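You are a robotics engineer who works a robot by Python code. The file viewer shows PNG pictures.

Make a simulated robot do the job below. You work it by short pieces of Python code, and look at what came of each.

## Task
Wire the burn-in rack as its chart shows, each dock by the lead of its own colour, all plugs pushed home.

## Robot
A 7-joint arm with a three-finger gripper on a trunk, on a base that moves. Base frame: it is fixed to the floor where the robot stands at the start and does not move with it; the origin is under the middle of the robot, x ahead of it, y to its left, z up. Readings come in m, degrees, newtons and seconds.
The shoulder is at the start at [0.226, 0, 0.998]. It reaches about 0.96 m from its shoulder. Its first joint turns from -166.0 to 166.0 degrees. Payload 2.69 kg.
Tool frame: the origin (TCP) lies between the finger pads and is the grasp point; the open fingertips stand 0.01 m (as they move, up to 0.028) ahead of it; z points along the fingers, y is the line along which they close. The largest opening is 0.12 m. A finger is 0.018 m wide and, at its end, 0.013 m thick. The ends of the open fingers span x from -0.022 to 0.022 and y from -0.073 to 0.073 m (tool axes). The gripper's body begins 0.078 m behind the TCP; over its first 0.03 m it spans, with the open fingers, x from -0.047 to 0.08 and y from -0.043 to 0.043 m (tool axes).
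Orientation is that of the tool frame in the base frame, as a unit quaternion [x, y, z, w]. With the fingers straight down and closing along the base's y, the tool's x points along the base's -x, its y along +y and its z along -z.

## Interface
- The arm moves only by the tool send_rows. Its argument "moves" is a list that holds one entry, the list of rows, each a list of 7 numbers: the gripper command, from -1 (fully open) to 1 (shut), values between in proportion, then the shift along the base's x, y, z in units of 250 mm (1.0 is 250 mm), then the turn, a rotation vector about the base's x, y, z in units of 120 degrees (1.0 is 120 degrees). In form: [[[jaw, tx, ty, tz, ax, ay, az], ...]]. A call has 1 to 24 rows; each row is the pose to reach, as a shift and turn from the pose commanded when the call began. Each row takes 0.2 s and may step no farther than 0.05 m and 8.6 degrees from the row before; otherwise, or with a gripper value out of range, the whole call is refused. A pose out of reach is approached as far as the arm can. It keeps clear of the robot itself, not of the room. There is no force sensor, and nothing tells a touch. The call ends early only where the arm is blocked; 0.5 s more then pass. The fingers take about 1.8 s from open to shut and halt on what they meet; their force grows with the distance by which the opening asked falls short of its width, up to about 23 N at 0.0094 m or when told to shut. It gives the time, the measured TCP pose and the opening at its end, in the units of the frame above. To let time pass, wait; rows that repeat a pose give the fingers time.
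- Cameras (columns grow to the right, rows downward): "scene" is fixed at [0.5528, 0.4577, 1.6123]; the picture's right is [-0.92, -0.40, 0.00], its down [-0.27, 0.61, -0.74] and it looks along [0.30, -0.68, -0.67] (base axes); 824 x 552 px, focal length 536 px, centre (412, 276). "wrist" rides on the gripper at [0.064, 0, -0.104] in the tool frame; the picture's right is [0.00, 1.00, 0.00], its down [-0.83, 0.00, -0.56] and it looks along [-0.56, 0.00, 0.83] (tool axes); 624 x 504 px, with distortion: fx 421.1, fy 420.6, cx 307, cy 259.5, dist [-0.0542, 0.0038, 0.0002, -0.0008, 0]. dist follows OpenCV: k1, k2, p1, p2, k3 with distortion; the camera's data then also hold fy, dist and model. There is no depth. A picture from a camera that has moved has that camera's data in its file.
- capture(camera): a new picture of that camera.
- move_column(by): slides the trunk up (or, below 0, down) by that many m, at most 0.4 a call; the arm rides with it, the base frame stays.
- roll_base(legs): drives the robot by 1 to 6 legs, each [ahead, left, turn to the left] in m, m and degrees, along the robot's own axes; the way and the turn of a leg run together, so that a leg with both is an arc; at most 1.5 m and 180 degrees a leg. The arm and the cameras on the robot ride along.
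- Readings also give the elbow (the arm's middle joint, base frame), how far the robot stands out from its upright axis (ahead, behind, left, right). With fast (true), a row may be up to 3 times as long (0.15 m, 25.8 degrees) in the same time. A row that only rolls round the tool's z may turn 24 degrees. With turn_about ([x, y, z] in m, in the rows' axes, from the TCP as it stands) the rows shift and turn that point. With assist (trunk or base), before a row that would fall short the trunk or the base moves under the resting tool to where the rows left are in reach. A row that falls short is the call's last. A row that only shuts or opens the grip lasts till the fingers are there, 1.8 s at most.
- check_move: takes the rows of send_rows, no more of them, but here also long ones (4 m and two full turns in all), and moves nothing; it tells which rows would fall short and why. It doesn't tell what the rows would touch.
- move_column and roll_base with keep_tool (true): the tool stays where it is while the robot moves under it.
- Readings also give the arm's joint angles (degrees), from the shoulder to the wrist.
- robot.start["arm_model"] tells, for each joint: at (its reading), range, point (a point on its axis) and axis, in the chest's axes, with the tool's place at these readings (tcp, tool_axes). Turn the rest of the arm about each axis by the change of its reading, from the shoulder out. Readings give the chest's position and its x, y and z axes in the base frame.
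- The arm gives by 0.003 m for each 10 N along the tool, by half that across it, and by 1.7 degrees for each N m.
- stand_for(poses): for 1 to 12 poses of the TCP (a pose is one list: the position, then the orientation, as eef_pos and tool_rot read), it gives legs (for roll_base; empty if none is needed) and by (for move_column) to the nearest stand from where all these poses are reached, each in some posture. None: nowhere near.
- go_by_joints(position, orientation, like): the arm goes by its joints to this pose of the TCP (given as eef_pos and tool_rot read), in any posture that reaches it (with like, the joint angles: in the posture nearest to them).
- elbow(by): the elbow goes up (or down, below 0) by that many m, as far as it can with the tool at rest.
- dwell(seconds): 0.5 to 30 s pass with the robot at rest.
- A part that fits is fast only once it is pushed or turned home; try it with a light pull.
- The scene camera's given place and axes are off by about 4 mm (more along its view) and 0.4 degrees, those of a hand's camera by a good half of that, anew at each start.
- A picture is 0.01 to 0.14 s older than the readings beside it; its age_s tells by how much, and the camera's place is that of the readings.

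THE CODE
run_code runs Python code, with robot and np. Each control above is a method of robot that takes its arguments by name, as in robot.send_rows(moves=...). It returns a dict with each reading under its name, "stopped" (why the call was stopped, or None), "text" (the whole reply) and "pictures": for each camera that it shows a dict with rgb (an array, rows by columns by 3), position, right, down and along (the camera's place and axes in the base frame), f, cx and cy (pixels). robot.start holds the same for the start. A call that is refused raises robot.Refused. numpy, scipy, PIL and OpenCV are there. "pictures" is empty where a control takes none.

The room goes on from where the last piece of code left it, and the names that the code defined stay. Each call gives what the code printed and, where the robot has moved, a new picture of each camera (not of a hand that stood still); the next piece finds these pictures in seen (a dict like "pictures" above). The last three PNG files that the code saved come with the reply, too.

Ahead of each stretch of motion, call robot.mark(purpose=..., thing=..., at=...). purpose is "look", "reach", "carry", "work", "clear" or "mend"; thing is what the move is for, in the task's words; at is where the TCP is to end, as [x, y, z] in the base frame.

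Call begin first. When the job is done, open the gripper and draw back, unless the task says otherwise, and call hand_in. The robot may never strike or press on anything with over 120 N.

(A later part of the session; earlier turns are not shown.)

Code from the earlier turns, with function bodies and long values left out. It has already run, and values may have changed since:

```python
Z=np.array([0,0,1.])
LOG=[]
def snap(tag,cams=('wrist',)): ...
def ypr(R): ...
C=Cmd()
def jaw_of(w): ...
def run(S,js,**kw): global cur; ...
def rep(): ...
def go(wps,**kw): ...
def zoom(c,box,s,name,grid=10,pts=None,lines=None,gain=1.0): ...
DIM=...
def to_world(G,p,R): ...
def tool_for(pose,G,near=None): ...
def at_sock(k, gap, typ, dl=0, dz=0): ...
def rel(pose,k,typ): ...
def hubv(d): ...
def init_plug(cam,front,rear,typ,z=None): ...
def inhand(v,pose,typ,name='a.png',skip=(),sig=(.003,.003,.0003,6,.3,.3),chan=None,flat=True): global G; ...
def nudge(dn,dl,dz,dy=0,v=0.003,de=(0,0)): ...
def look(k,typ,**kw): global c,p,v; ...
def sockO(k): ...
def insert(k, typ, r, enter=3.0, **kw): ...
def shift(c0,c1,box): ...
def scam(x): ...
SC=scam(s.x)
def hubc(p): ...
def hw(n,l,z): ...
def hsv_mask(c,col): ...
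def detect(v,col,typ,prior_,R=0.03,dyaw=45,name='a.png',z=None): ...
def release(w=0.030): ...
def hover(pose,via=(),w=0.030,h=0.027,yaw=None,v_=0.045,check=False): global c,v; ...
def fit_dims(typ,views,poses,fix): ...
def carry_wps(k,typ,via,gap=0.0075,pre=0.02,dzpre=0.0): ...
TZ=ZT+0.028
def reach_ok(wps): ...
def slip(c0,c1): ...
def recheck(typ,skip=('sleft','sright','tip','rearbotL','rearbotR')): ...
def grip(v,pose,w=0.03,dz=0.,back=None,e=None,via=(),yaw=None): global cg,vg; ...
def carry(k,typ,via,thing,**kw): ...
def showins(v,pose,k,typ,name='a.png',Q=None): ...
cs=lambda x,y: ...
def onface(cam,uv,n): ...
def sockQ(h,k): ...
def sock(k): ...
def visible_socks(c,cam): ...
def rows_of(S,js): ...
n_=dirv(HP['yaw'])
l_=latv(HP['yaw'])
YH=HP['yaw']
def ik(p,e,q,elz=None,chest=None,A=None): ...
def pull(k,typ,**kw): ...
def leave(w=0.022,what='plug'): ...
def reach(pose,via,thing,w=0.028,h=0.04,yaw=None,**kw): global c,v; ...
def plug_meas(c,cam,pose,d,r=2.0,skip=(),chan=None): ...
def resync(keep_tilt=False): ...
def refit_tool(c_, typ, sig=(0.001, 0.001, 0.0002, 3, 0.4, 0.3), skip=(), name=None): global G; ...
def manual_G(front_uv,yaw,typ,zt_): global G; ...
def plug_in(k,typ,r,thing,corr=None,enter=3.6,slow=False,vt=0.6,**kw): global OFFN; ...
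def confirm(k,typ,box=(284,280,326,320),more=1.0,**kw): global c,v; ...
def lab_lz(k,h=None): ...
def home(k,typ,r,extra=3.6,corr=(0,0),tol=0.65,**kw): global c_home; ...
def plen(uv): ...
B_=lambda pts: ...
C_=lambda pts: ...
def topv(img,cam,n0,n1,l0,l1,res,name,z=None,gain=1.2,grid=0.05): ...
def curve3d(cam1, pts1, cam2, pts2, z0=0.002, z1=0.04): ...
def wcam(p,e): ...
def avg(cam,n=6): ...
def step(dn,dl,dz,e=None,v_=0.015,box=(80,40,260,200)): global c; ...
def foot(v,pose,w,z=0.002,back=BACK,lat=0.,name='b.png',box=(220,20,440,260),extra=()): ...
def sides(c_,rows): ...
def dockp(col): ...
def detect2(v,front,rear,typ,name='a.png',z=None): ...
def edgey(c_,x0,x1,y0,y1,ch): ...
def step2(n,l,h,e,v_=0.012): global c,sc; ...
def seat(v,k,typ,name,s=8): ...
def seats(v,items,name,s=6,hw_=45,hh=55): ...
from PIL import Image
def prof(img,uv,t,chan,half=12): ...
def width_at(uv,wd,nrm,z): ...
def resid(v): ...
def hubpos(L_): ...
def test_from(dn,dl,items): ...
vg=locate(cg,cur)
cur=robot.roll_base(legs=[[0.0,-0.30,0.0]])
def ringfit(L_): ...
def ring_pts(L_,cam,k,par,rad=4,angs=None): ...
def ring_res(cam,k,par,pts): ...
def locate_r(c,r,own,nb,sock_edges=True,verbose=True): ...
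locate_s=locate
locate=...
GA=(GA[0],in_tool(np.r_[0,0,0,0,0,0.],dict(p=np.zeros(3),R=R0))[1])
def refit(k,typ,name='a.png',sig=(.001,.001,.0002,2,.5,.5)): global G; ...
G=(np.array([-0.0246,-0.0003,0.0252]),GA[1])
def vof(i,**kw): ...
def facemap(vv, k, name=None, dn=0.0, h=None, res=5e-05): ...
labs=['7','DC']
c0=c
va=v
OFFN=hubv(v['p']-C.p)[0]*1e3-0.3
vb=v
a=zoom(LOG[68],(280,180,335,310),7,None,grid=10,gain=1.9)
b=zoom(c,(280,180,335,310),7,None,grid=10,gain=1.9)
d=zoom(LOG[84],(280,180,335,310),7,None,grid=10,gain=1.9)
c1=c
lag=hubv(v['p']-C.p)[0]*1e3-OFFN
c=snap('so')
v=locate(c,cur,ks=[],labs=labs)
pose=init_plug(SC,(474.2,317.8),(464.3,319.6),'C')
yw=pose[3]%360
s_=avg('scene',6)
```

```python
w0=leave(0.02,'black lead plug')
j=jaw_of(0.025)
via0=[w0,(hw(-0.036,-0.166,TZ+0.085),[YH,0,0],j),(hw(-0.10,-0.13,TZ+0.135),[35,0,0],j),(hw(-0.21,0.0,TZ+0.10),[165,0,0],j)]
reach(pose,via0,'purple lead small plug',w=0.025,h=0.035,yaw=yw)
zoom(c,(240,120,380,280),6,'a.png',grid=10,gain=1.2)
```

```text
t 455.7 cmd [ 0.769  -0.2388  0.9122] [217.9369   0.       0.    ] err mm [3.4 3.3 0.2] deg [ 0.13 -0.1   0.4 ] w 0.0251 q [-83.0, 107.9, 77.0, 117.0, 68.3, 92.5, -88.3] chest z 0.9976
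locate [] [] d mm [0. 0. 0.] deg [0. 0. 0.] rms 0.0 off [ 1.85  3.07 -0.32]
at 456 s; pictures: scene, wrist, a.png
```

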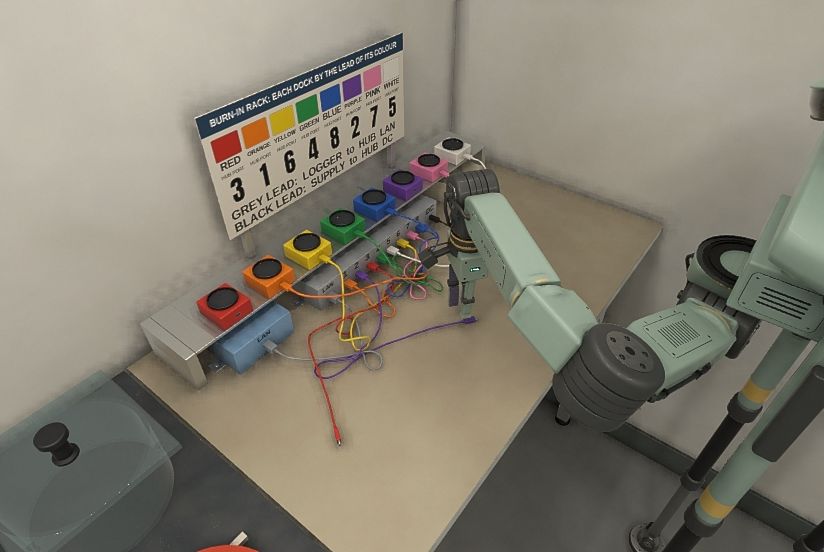

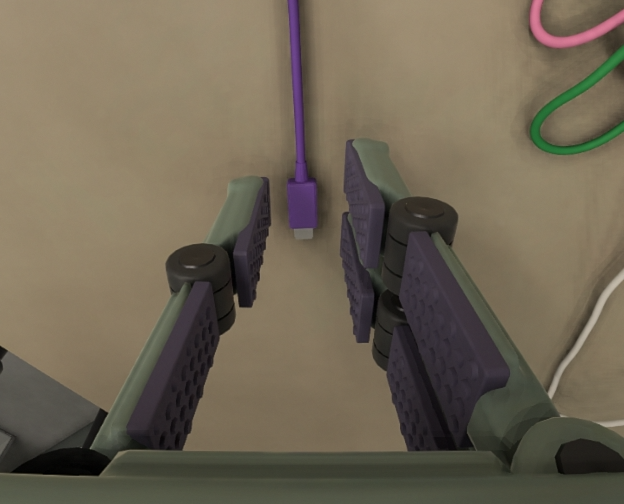

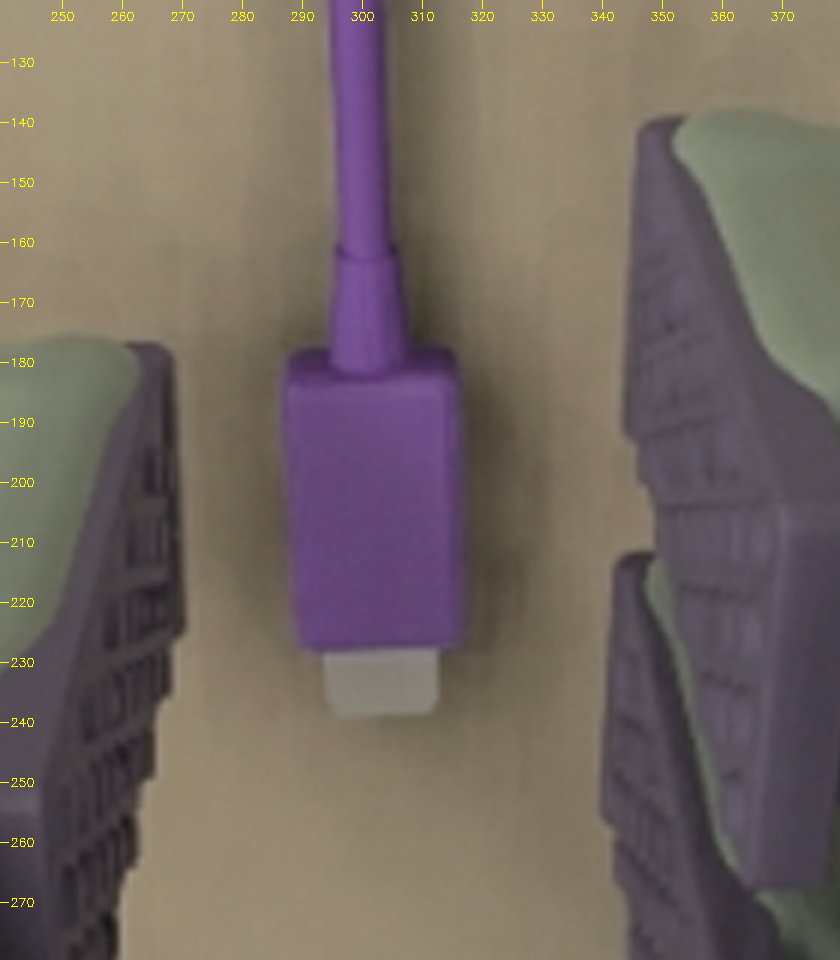

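```python
pose=detect2(v,(303,228),(301.5,183.5),'C')
grip(v,pose,0.025,dz=-0.0008)
pz=inhand(vg,pose,'C','b.png')
```

```text
fit 1.57 [   0.7501   -0.2518    0.8522 -139.9214    0.273    -0.0177] hub [-0.2549  0.0298]
t 457.5 cmd [ 0.767  -0.2383  0.8766] [220.0786   0.       0.    ] err mm [1.2 3.5 0.9] deg [-0.09 -0.28  0.23] w 0.0126 q [-83.4, 106.2, 80.8, 119.6, 71.6, 89.4, -91.1] chest z 0.9977
locate [] [] d mm [0. 0. 0.] deg [0. 0. 0.] rms 0.0 off [0.06 2.91 1.26]
in hand [-24.77  -0.57  25.08] ypr [-1.41  0.59 -0.29] z 0.00401 fit 1.47
at 458 s; pictures: scene, wrist, a.png, b.png
```

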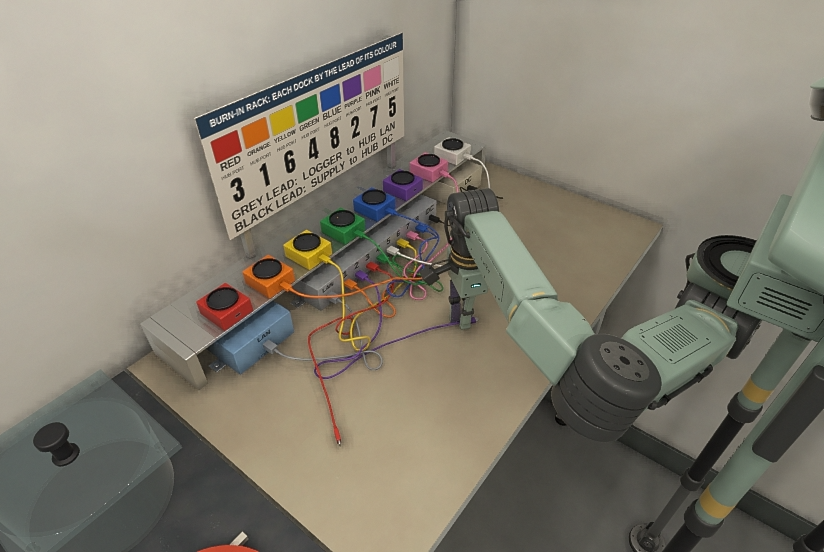

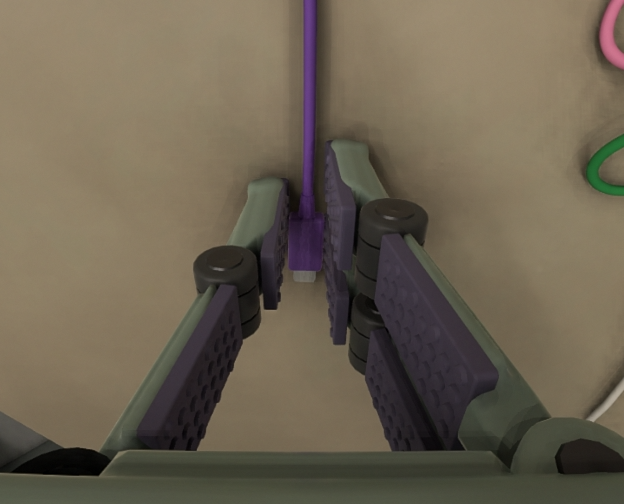

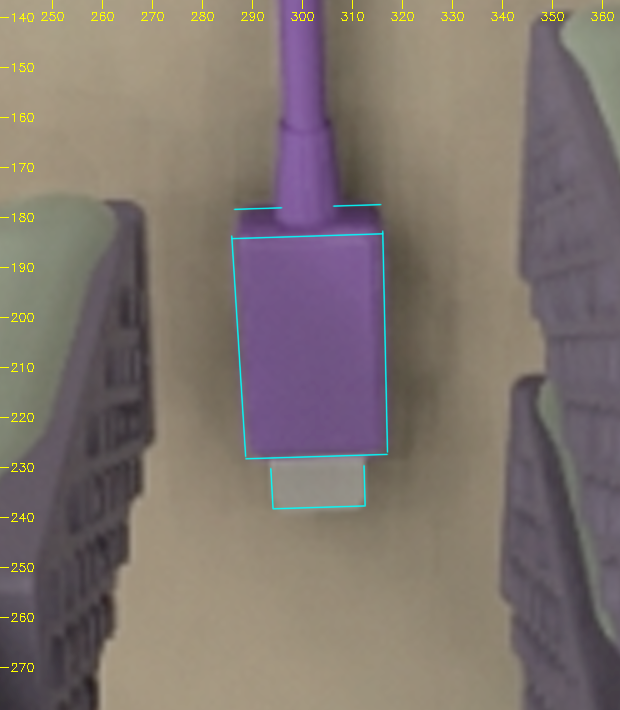

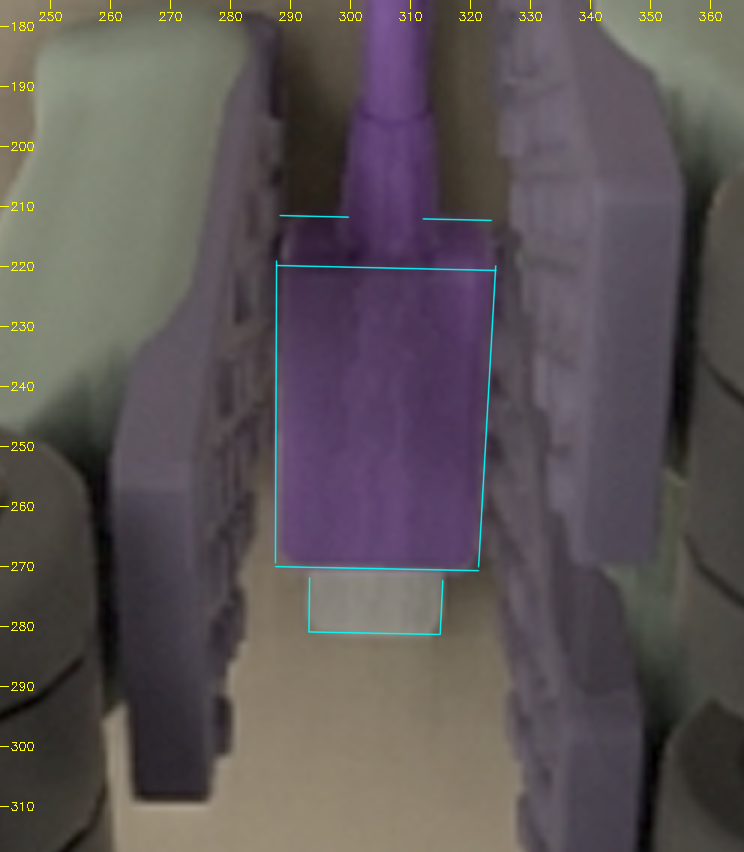

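```python
pc_=tool_for(at_sock('purple',0.0075,'C'),G,YH)[0]
robot.mark(purpose='carry',thing='purple lead small plug',at=[float(x) for x in pc_])
wp=[(C.p+0.03*Z+0.006*l_,[214,0,0],1,0.03),(hw(-0.225,0.07,TZ+0.105),[165,0,0],1),(hw(-0.20,0.06,TZ+0.135),[75,0,0],1),(hw(-0.175,0.02,TZ+0.135),[5,0,0],1),(hw(-0.115,-0.07,TZ+0.125),[-14,0,0],1,0.03)]
assert reach_ok(wp+[(pc_,YH,1)])
go(wp,v=0.046,w=8.3)
c=snap('x');v=locate(c,cur,ks=[],labs=['8','7','6'])
s_=avg('scene',4);zoom(s_,(260,200,480,400),5,'c.png',grid=20,gain=1.2)
```

```text
t 464.9 cmd [ 0.8625 -0.3818  1.0016] [-14.   0.   0.] err mm [1.6 2.1 0.2] deg [0.22 0.07 0.35] w 0.0126 q [-50.9, 109.6, 73.7, 89.2, 70.2, 105.8, 136.4] chest z 0.9972
locate [] [] d mm [0. 0. 0.] deg [0. 0. 0.] rms 0.0 off [ 1.13  1.7  -0.46]
at 465 s; pictures: scene, wrist, c.png
```

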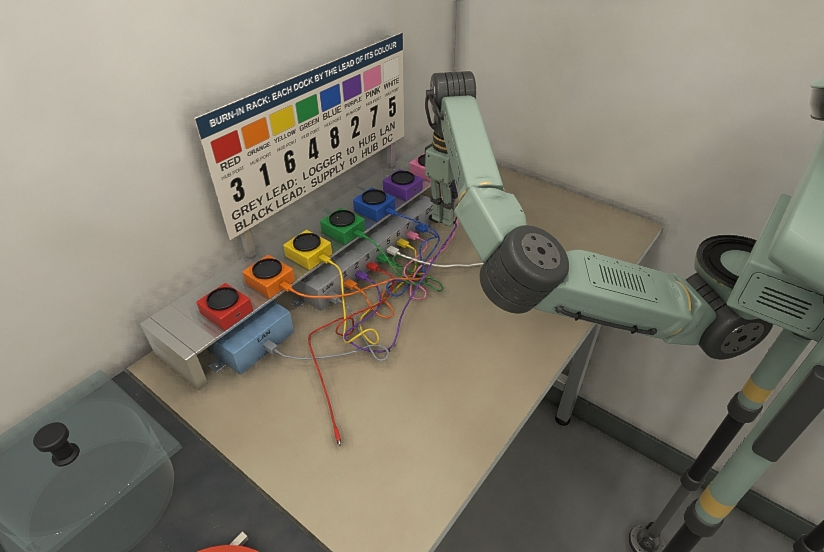

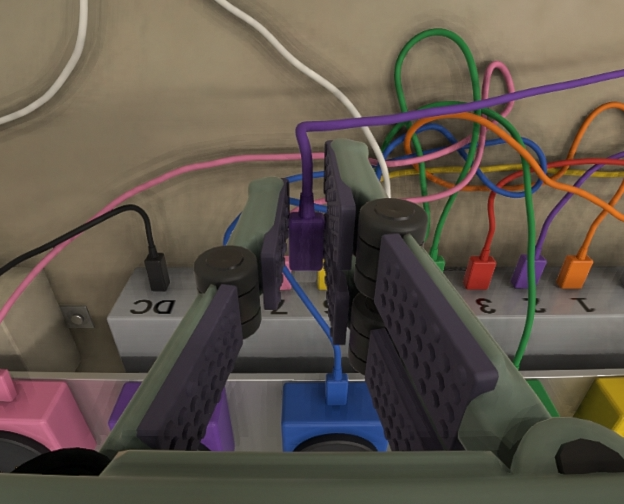

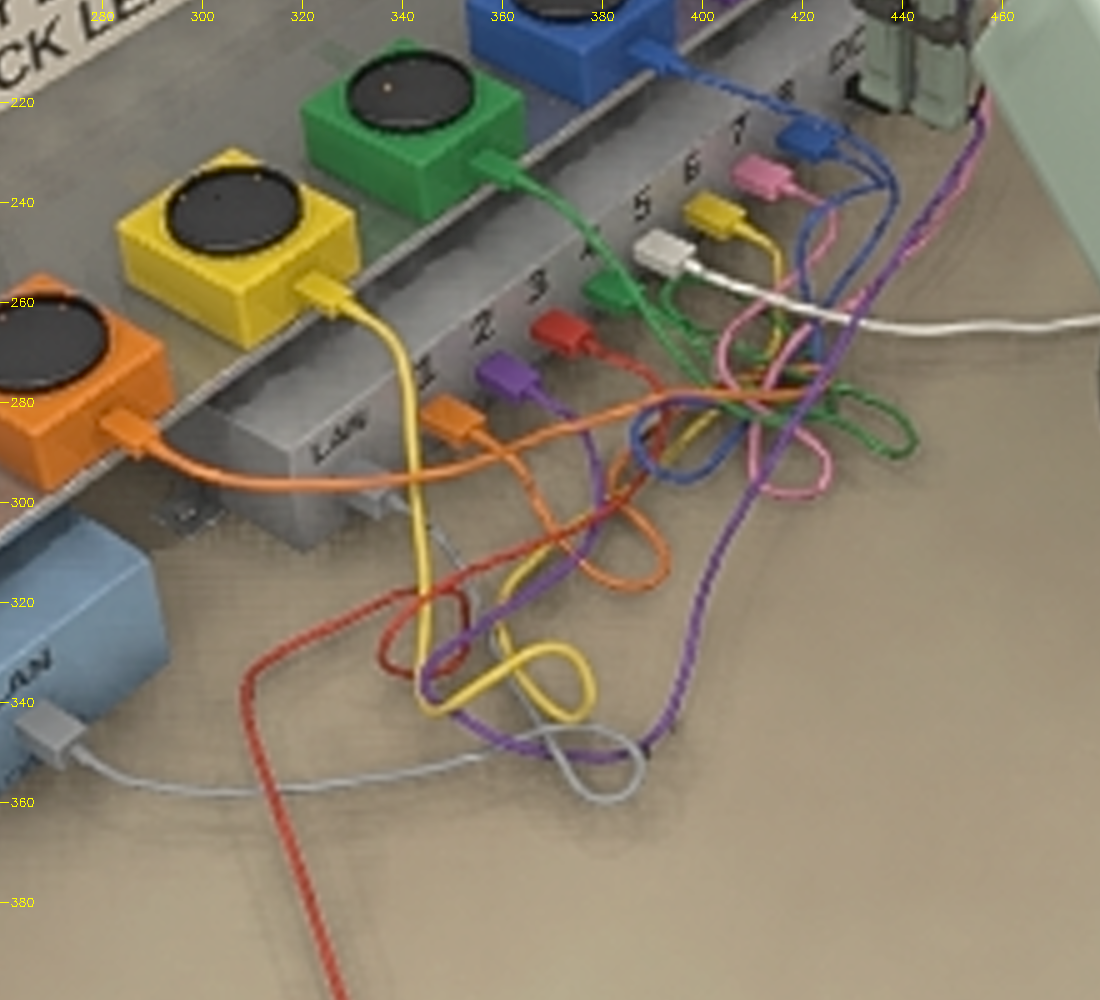

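```python
r=carry('purple','C',[(hw(-0.06,-0.135,TZ+0.115),[-13,0,0],1,0.03)],'purple lead small plug',pre=0.008,dzpre=0.008,labs=['DC','8','6'],ks=['purple'])
resid(v)
v2=locate_r(c,cur,'purple',['pink','blue']);print(np.round(rel(to_world(G,v2['p'],v2['R']),'purple','C'),2))
s_=avg('scene',4);zoom(s_,(260,200,480,400),5,'c.png',grid=20,gain=1.2)
```

```text
t 467.0 cmd [ 0.9468 -0.4863  0.9711] [-12.2071   0.       0.    ] err mm [-0.6  1.5  1.6] deg [-0.08  0.17  0.59] w 0.0126 q [-27.9, 108.1, 83.4, 63.1, 77.1, 104.0, 140.9] chest z 0.9972
locate ['purple'] ['6'] d mm [-0.1   0.23  0.69] deg [0. 0. 0.] rms 1.1 off [-0.55  1.83  1.75]
gap,lat,vert,yaw,pitch,roll [ 8.13  0.18  2.15 -0.08  0.74  0.31]
[(('purple', 0), 0.18), (('purple', 1), 0.16), (('purple', 2), 0.2), (('purple', 3), 0.13)]
['6'] [-0. -0.]
locate_r d mm [-0.13  0.22  0.7 ] deg [ 0.01 -0.   -0.01] [('purple', 35, 0.03), ('pink', 34, 0.12), ('blue', 9, 0.01)] off [-0.58  1.82  1.77]
[ 8.16  0.16  2.17 -0.1   0.74  0.32]
at 467 s; pictures: scene, wrist, a.png, c.png
```

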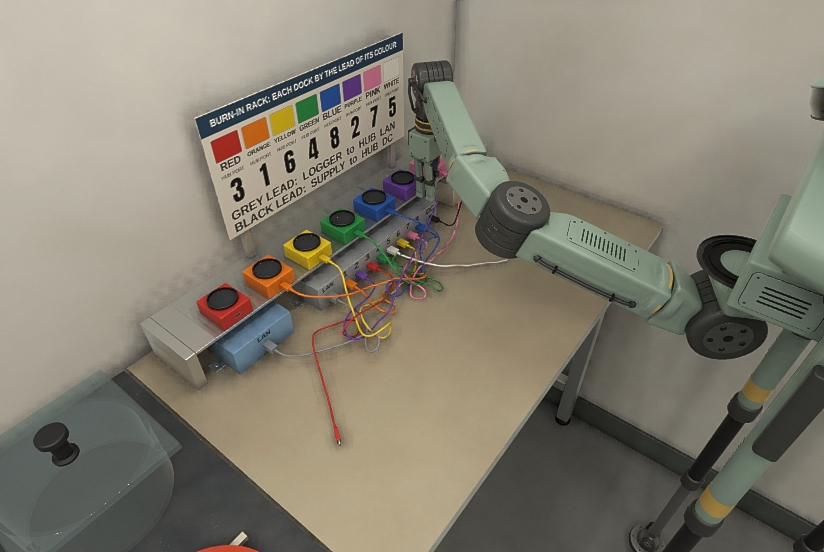

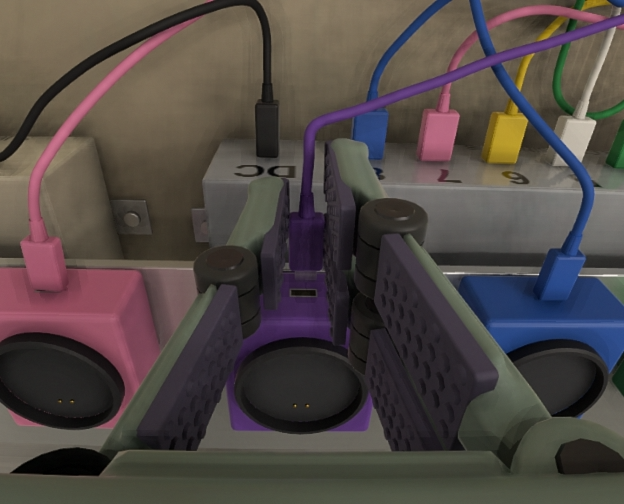

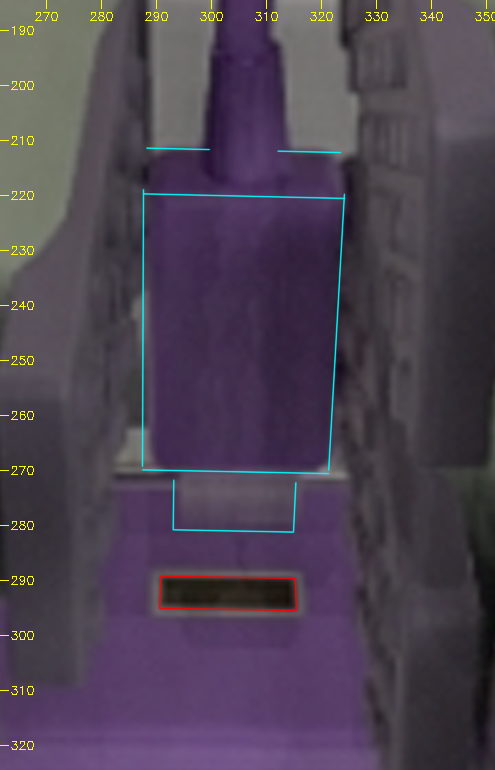

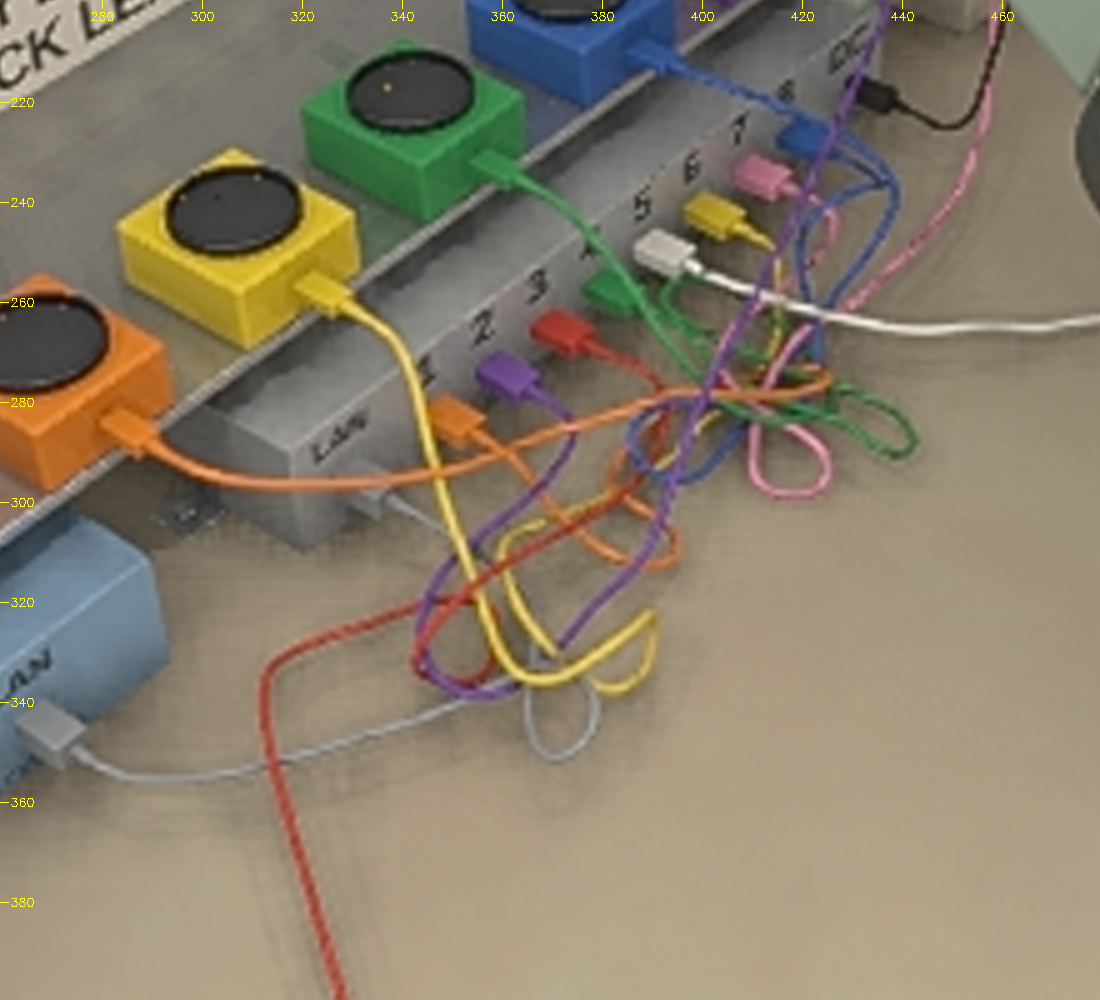

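```python
key='purple'
robot.mark(purpose='work',thing='purple lead small plug into purple dock',at=[float(x) for x in C.p+0.0143*n_])
nudge(4.8,-0.3,-1.6)
locate_p=lambda c,r,**kw: locate_r(c,r,'purple',['pink','blue'],False)
locate=locate_p
try: r=look(key,'C')
finally: locate=locate_s
```

```text
t 467.9 cmd [ 0.9514 -0.4877  0.9695] [-12.2071   0.       0.    ] err mm [1.6 3.4 1.2] deg [-0.08  0.17  0.59] w 0.0126 q [-27.2, 107.9, 83.8, 61.6, 77.5, 104.0, 141.8] chest z 0.9972
locate_r d mm [-0.93 -0.08  0.23] deg [ 0.01 -0.   -0.  ] [('purple', 39, -0.03), ('pink', 32, 0.12), ('blue', 12, 0.01)] off [-0.29  2.71  1.11]
gap,lat,vert,yaw,pitch,roll [ 3.06  0.77 -0.09 -0.09  0.74  0.33]
at 468 s; pictures: scene, wrist, a.png
```

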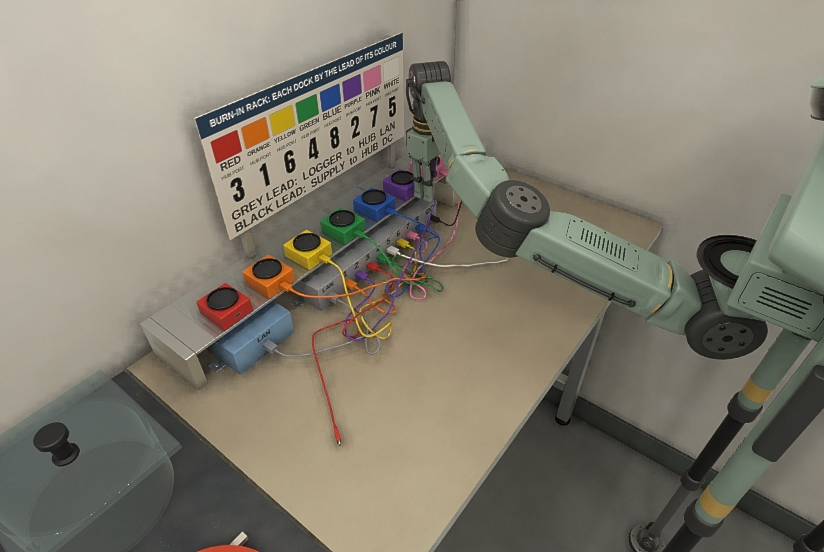

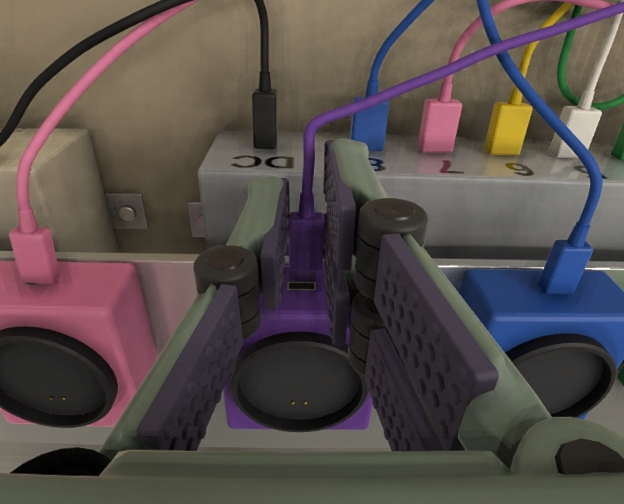

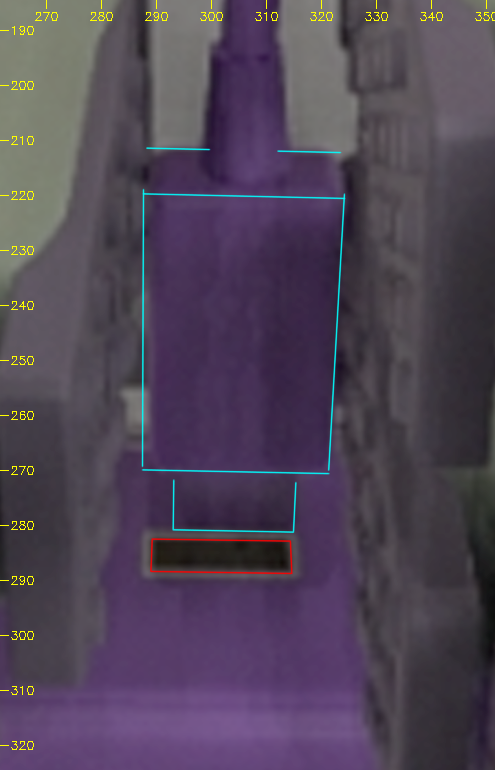

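```python
locate=locate_p
try: r=plug_in(key,'C',r,None,corr=(0.85,-0.5),enter=3.6,slow=True)
finally: locate=locate_s
```

```text
t 469.4 cmd [ 0.958  -0.4902  0.97  ] [-12.1442   0.       0.    ] err mm [-1.7  2.7 -0.4] deg [-0.14 -0.31  0.77] w 0.0126 q [-25.6, 107.9, 84.3, 58.9, 77.7, 104.6, 143.1] chest z 0.9973
locate_r d mm [-0.4   0.25  0.35] deg [-0.01  0.    0.  ] [('purple', 24, -0.04), ('pink', 31, 0.07), ('blue', 12, 0.09)] off [-2.85  2.23  0.85]
gap,lat,vert,yaw,pitch,roll [-1.23 -0.5  -0.11 -0.08  0.26  0.47]
t 470.2 cmd [ 0.9636 -0.4912  0.97  ] [-12.1442   0.       0.    ] err mm [-3.9  3.4  0.9] deg [-0.25 -0.44  0.87] w 0.0126 q [-24.6, 107.8, 84.6, 56.9, 78.0, 105.0, 144.2] chest z 0.9978
locate_r d mm [ 0.43 -0.07 -0.02] deg [-0.07  0.01  0.02] [('purple', 28, -0.03), ('pink', 30, 0.02), ('blue', 14, 0.18)] off [-4.66  2.    1.07]
gap,lat,vert,yaw,pitch,roll [-5.05 -0.47  0.04 -0.17  0.13  0.5 ]
press 29 N; shoulder gap 1.1
NOT HOME
at 470 s; pictures: scene, wrist, a.png
```

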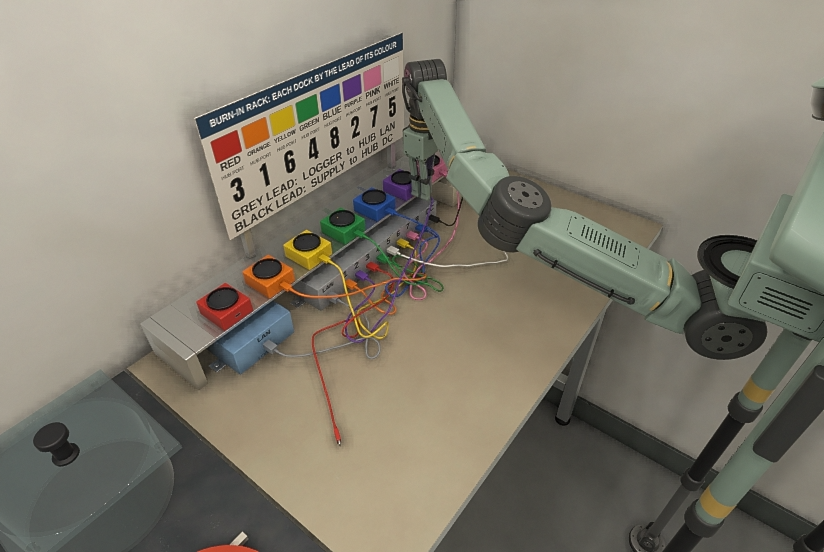

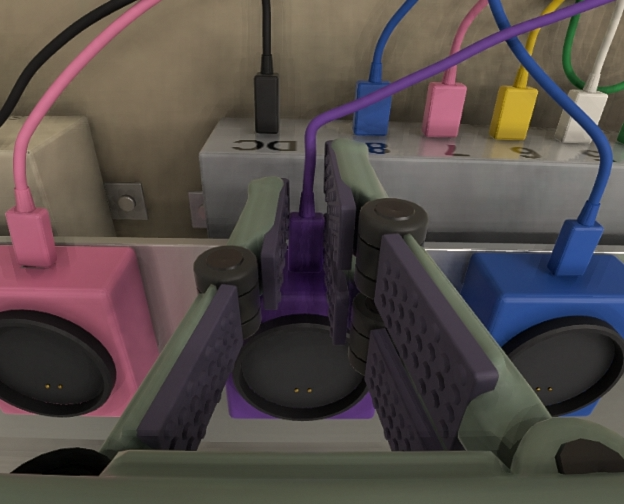

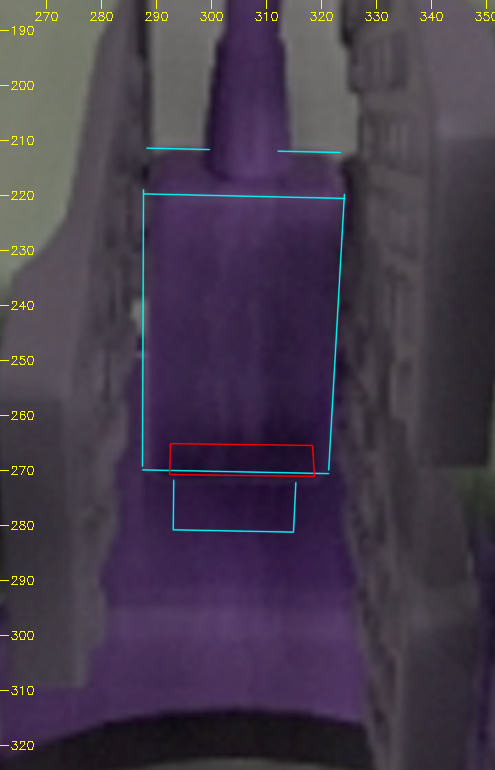

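```python
c1=c;nudge(1.3,0.25,0.3,v=0.003)
locate=locate_p
try: r=look(key,'C')
finally: locate=locate_s
print('face shift',np.round(shift(c1,c,(284,300,326,330)),2),'plug shift',np.round(shift(c1,c,(290,185,322,222)),2))
c=avg('wrist',6);zoom(c,(280,185,332,325),7,'b.png',grid=10,gain=2.0)
```

```text
t 470.7 cmd [ 0.965  -0.4913  0.9703] [-12.1442   0.       0.    ] err mm [-5.   3.4  0.8] deg [-0.14 -1.12  0.8 ] w 0.0126 q [-24.1, 107.7, 84.8, 55.8, 77.8, 105.4, 144.8] chest z 0.9978
locate_r d mm [ 0.1  -0.18  0.66] deg [ 0.   -0.   -0.01] [('purple', 19, -0.29), ('pink', 30, 0.19), ('blue', 13, 0.15)] off [-5.72  1.48  1.43]
gap,lat,vert,yaw,pitch,roll [-4.99 -0.69  0.34 -0.09 -0.55  0.49]
face shift [-0.05 -0.48] plug shift [-0.11 -0.03]
at 471 s; pictures: scene, wrist, a.png, b.png
```

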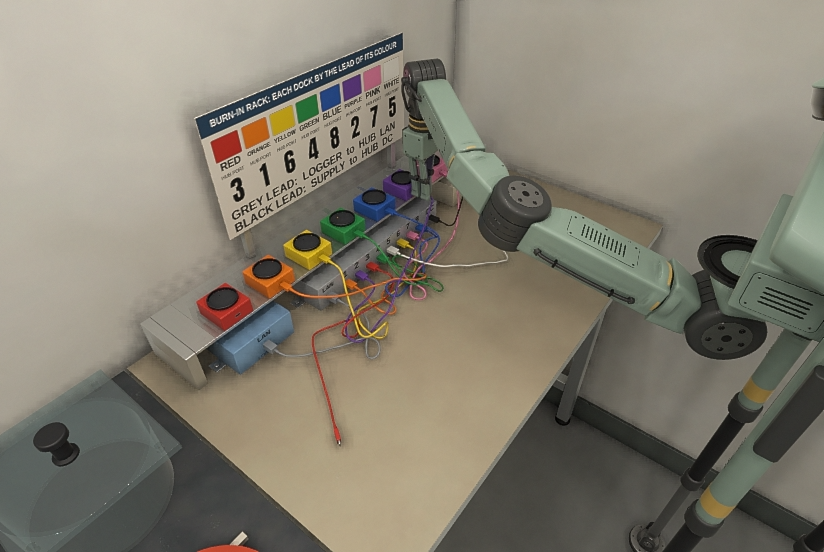

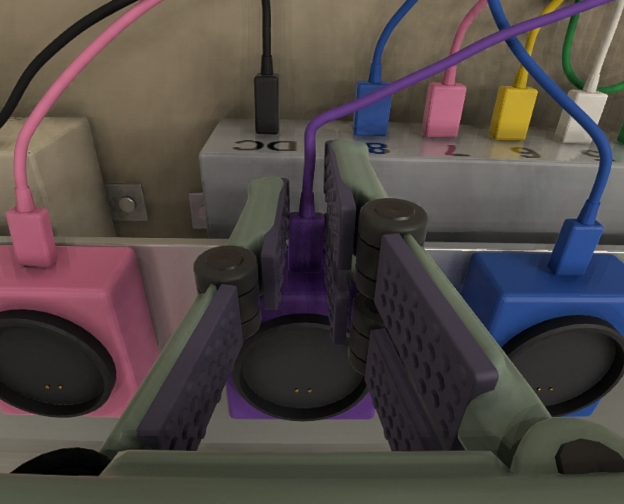

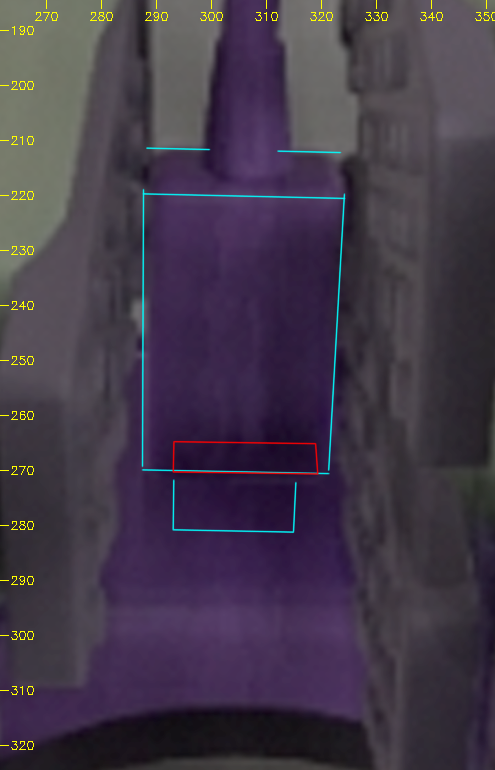

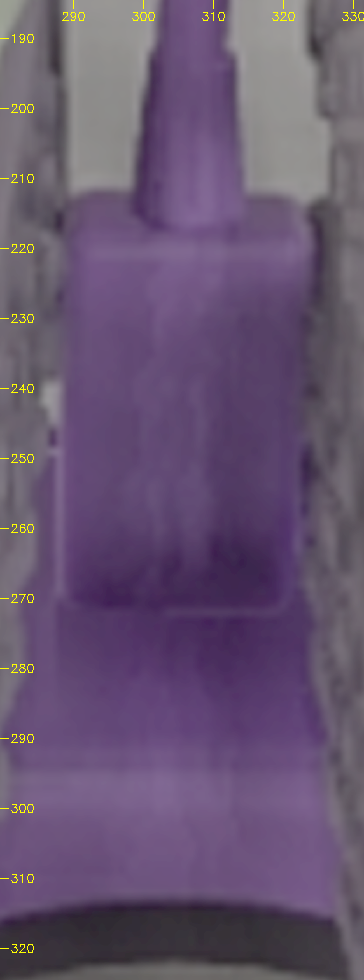

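```python
OFFN=0.2;c1=c
locate=locate_p
try: r=pull(key,'C')
finally: locate=locate_s
print('face shift',np.round(shift(c1,c,(284,300,326,330)),2))
c=avg('wrist',6);v=locate_p(c,cur)
seats(v,[('pink','C'),('blue','C'),('DC','D'),('8','A')],'b.png',s=5,hw_=35,hh=45)
seats(v,[('7','A'),('6','A'),('5','A')],'c.png',s=5,hw_=35,hh=45)
```

```text
t 471.4 cmd [ 0.9582 -0.4897  0.9703] [-12.1442   0.       0.    ] err mm [1.3 1.9 0.2] deg [-0.14  0.04  0.7 ] w 0.0126 q [-25.4, 107.8, 84.3, 58.4, 78.0, 104.3, 143.5] chest z 0.9977
locate_r d mm [-0.42  0.13  0.2 ] deg [ 0.01 -0.   -0.01] [('purple', 30, -0.11), ('pink', 30, 0.18), ('blue', 14, 0.08)] off [0.89 1.68 0.4 ]
gap,lat,vert,yaw,pitch,roll [-5.2  -0.53 -0.07 -0.09  0.61  0.42]
pull 5 N; shoulder gap 1.03
face shift [0.03 0.34]
locate_r d mm [-0.42  0.12  0.2 ] deg [ 0.01 -0.   -0.01] [('purple', 34, -0.1), ('pink', 30, 0.18), ('blue', 14, 0.09)] off [0.89 1.68 0.41]
at 471 s; pictures: scene, wrist, a.png, b.png, c.png
```

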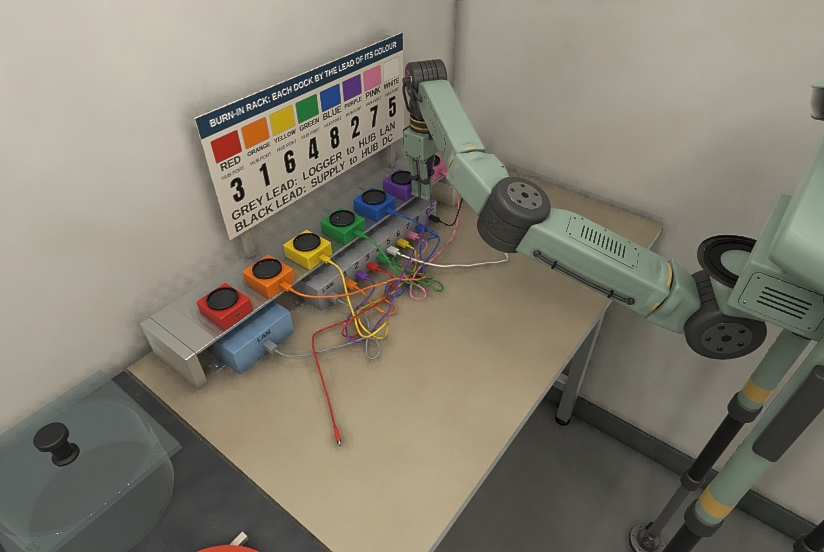

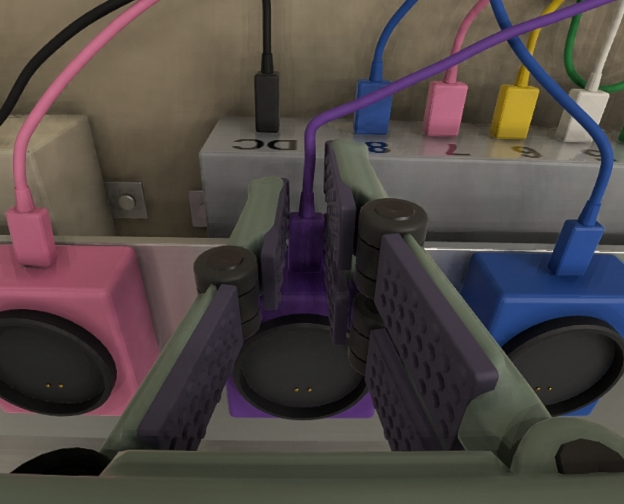

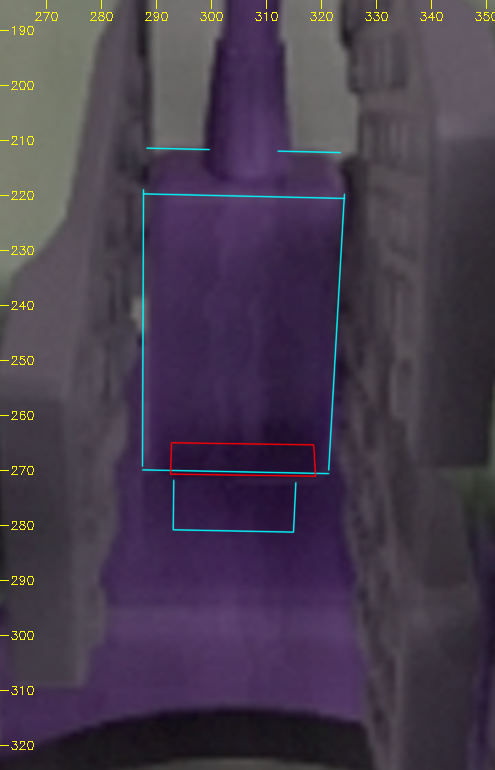

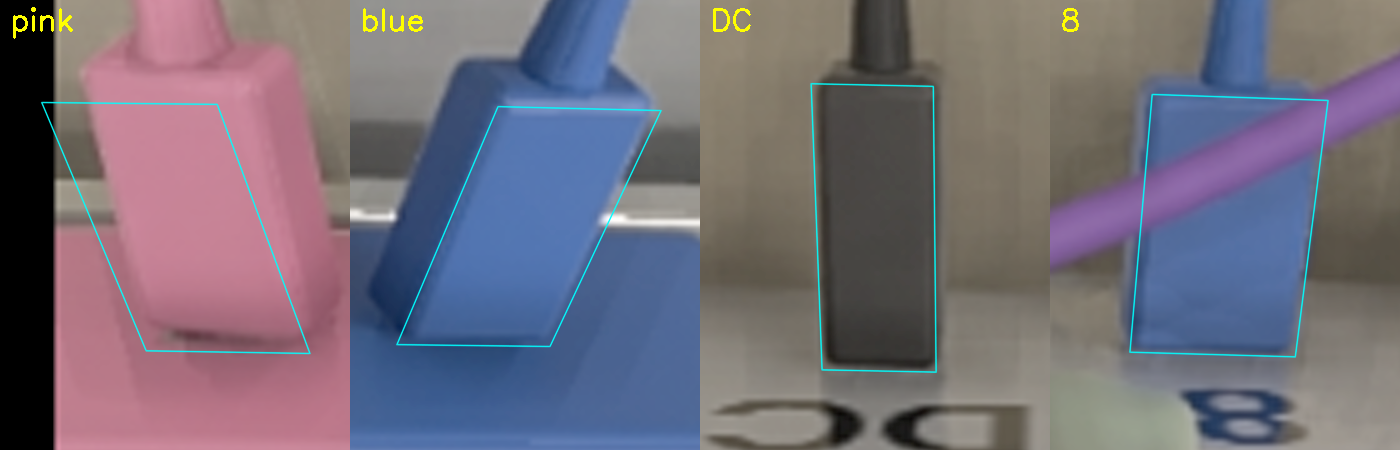

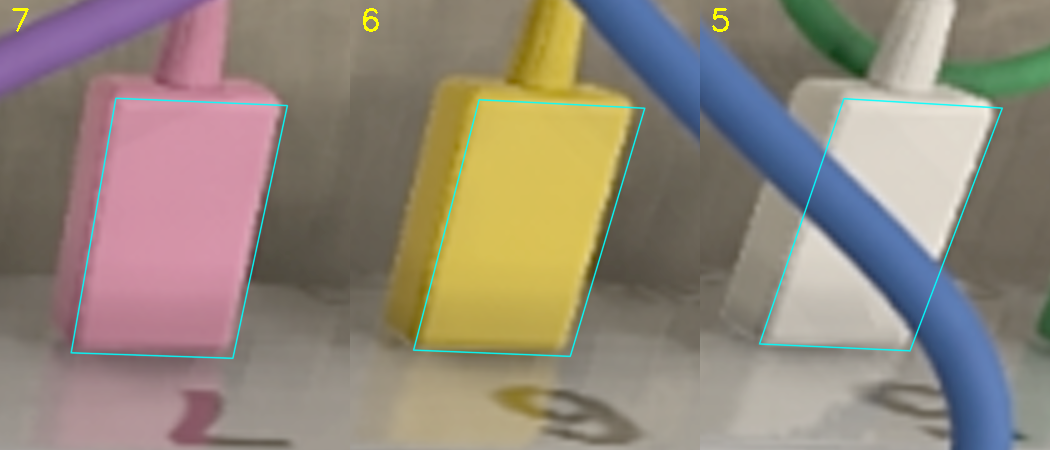

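```python
w0=leave(0.022,'purple lead small plug')
c=avg('wrist',4);v=locate_p(c,cur);seats(v,[('purple','C')],'b.png',s=8,hw_=35,hh=50)
GC=(np.array([-0.0242,-0.0002,0.0254]),GA[1])
pk,ek=tool_for(at_sock('pink',-DIM['C']['sl']+0.0018,'C'),GC,YH);print(hubc(pk),ek)
off=np.array([0.0008,0.0016,0.0007]);j=jaw_of(0.025)
wp=[(C.p-0.002*n_+0.02*Z,C.e.copy(),jaw_of(0.022),0.015),(pk-off+0.024*Z+0.02*l_,[YH,0,0],j,0.035),(pk-off+0.016*Z+0.001*l_,[YH,0,0],j,0.02),(pk-off+0.001*l_,[YH,0,0],j,0.01)]
assert reach_ok(wp+[(pk+0.01*n_,[YH,0,0],1)])
robot.mark(purpose='mend',thing='pink lead small plug, levered askew in pink dock',at=[float(x) for x in pk])
go(wp,v=0.046,w=8.3)
locate_k=lambda c,r,**kw: locate_r(c,r,'pink',['white','purple'],False)
c=avg('wrist',4);v=locate_k(c,cur);print(hubv(v['p']-pk)*1e3,ypr(v['R']))
seats(v,[('pink','C')],'a.png',s=7,hw_=50,hh=60);seats(v,[('white','C'),('purple','C'),('SUP','D')],'c.png',s=5,hw_=40,hh=50)
```

```text
locate_r d mm [ 0.32  0.4  -0.29] deg [-0.02  0.01  0.  ] [('purple', 37, -0.08), ('pink', 28, 0.1), ('blue', 14, 0.16)] off [ 1.55  2.42 -0.22]
[ 0.0041 -0.2497  0.0971] [-13.6222  -0.       0.    ]
t 474.1 cmd [ 0.9354 -0.5851  0.9704] [-13.6222   0.       0.    ] err mm [3.1 3.  0.2] deg [ 0.3  -0.17  0.44] w 0.025 q [-13.1, 107.9, 85.9, 51.3, 78.6, 104.6, 139.6] chest z 0.9976
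locate_r d mm [-0.78 -0.18  0.28] deg [ 0.05 -0.01 -0.04] [('pink', 51, 0.09), ('white', 29, 0.23), ('purple', 16, -0.12)] off [1.11 2.28 0.78]
[0.7088 1.5373 0.0762] [-13.367   -0.1658   0.4898]
at 474 s; pictures: scene, wrist, b.png, a.png, c.png
```

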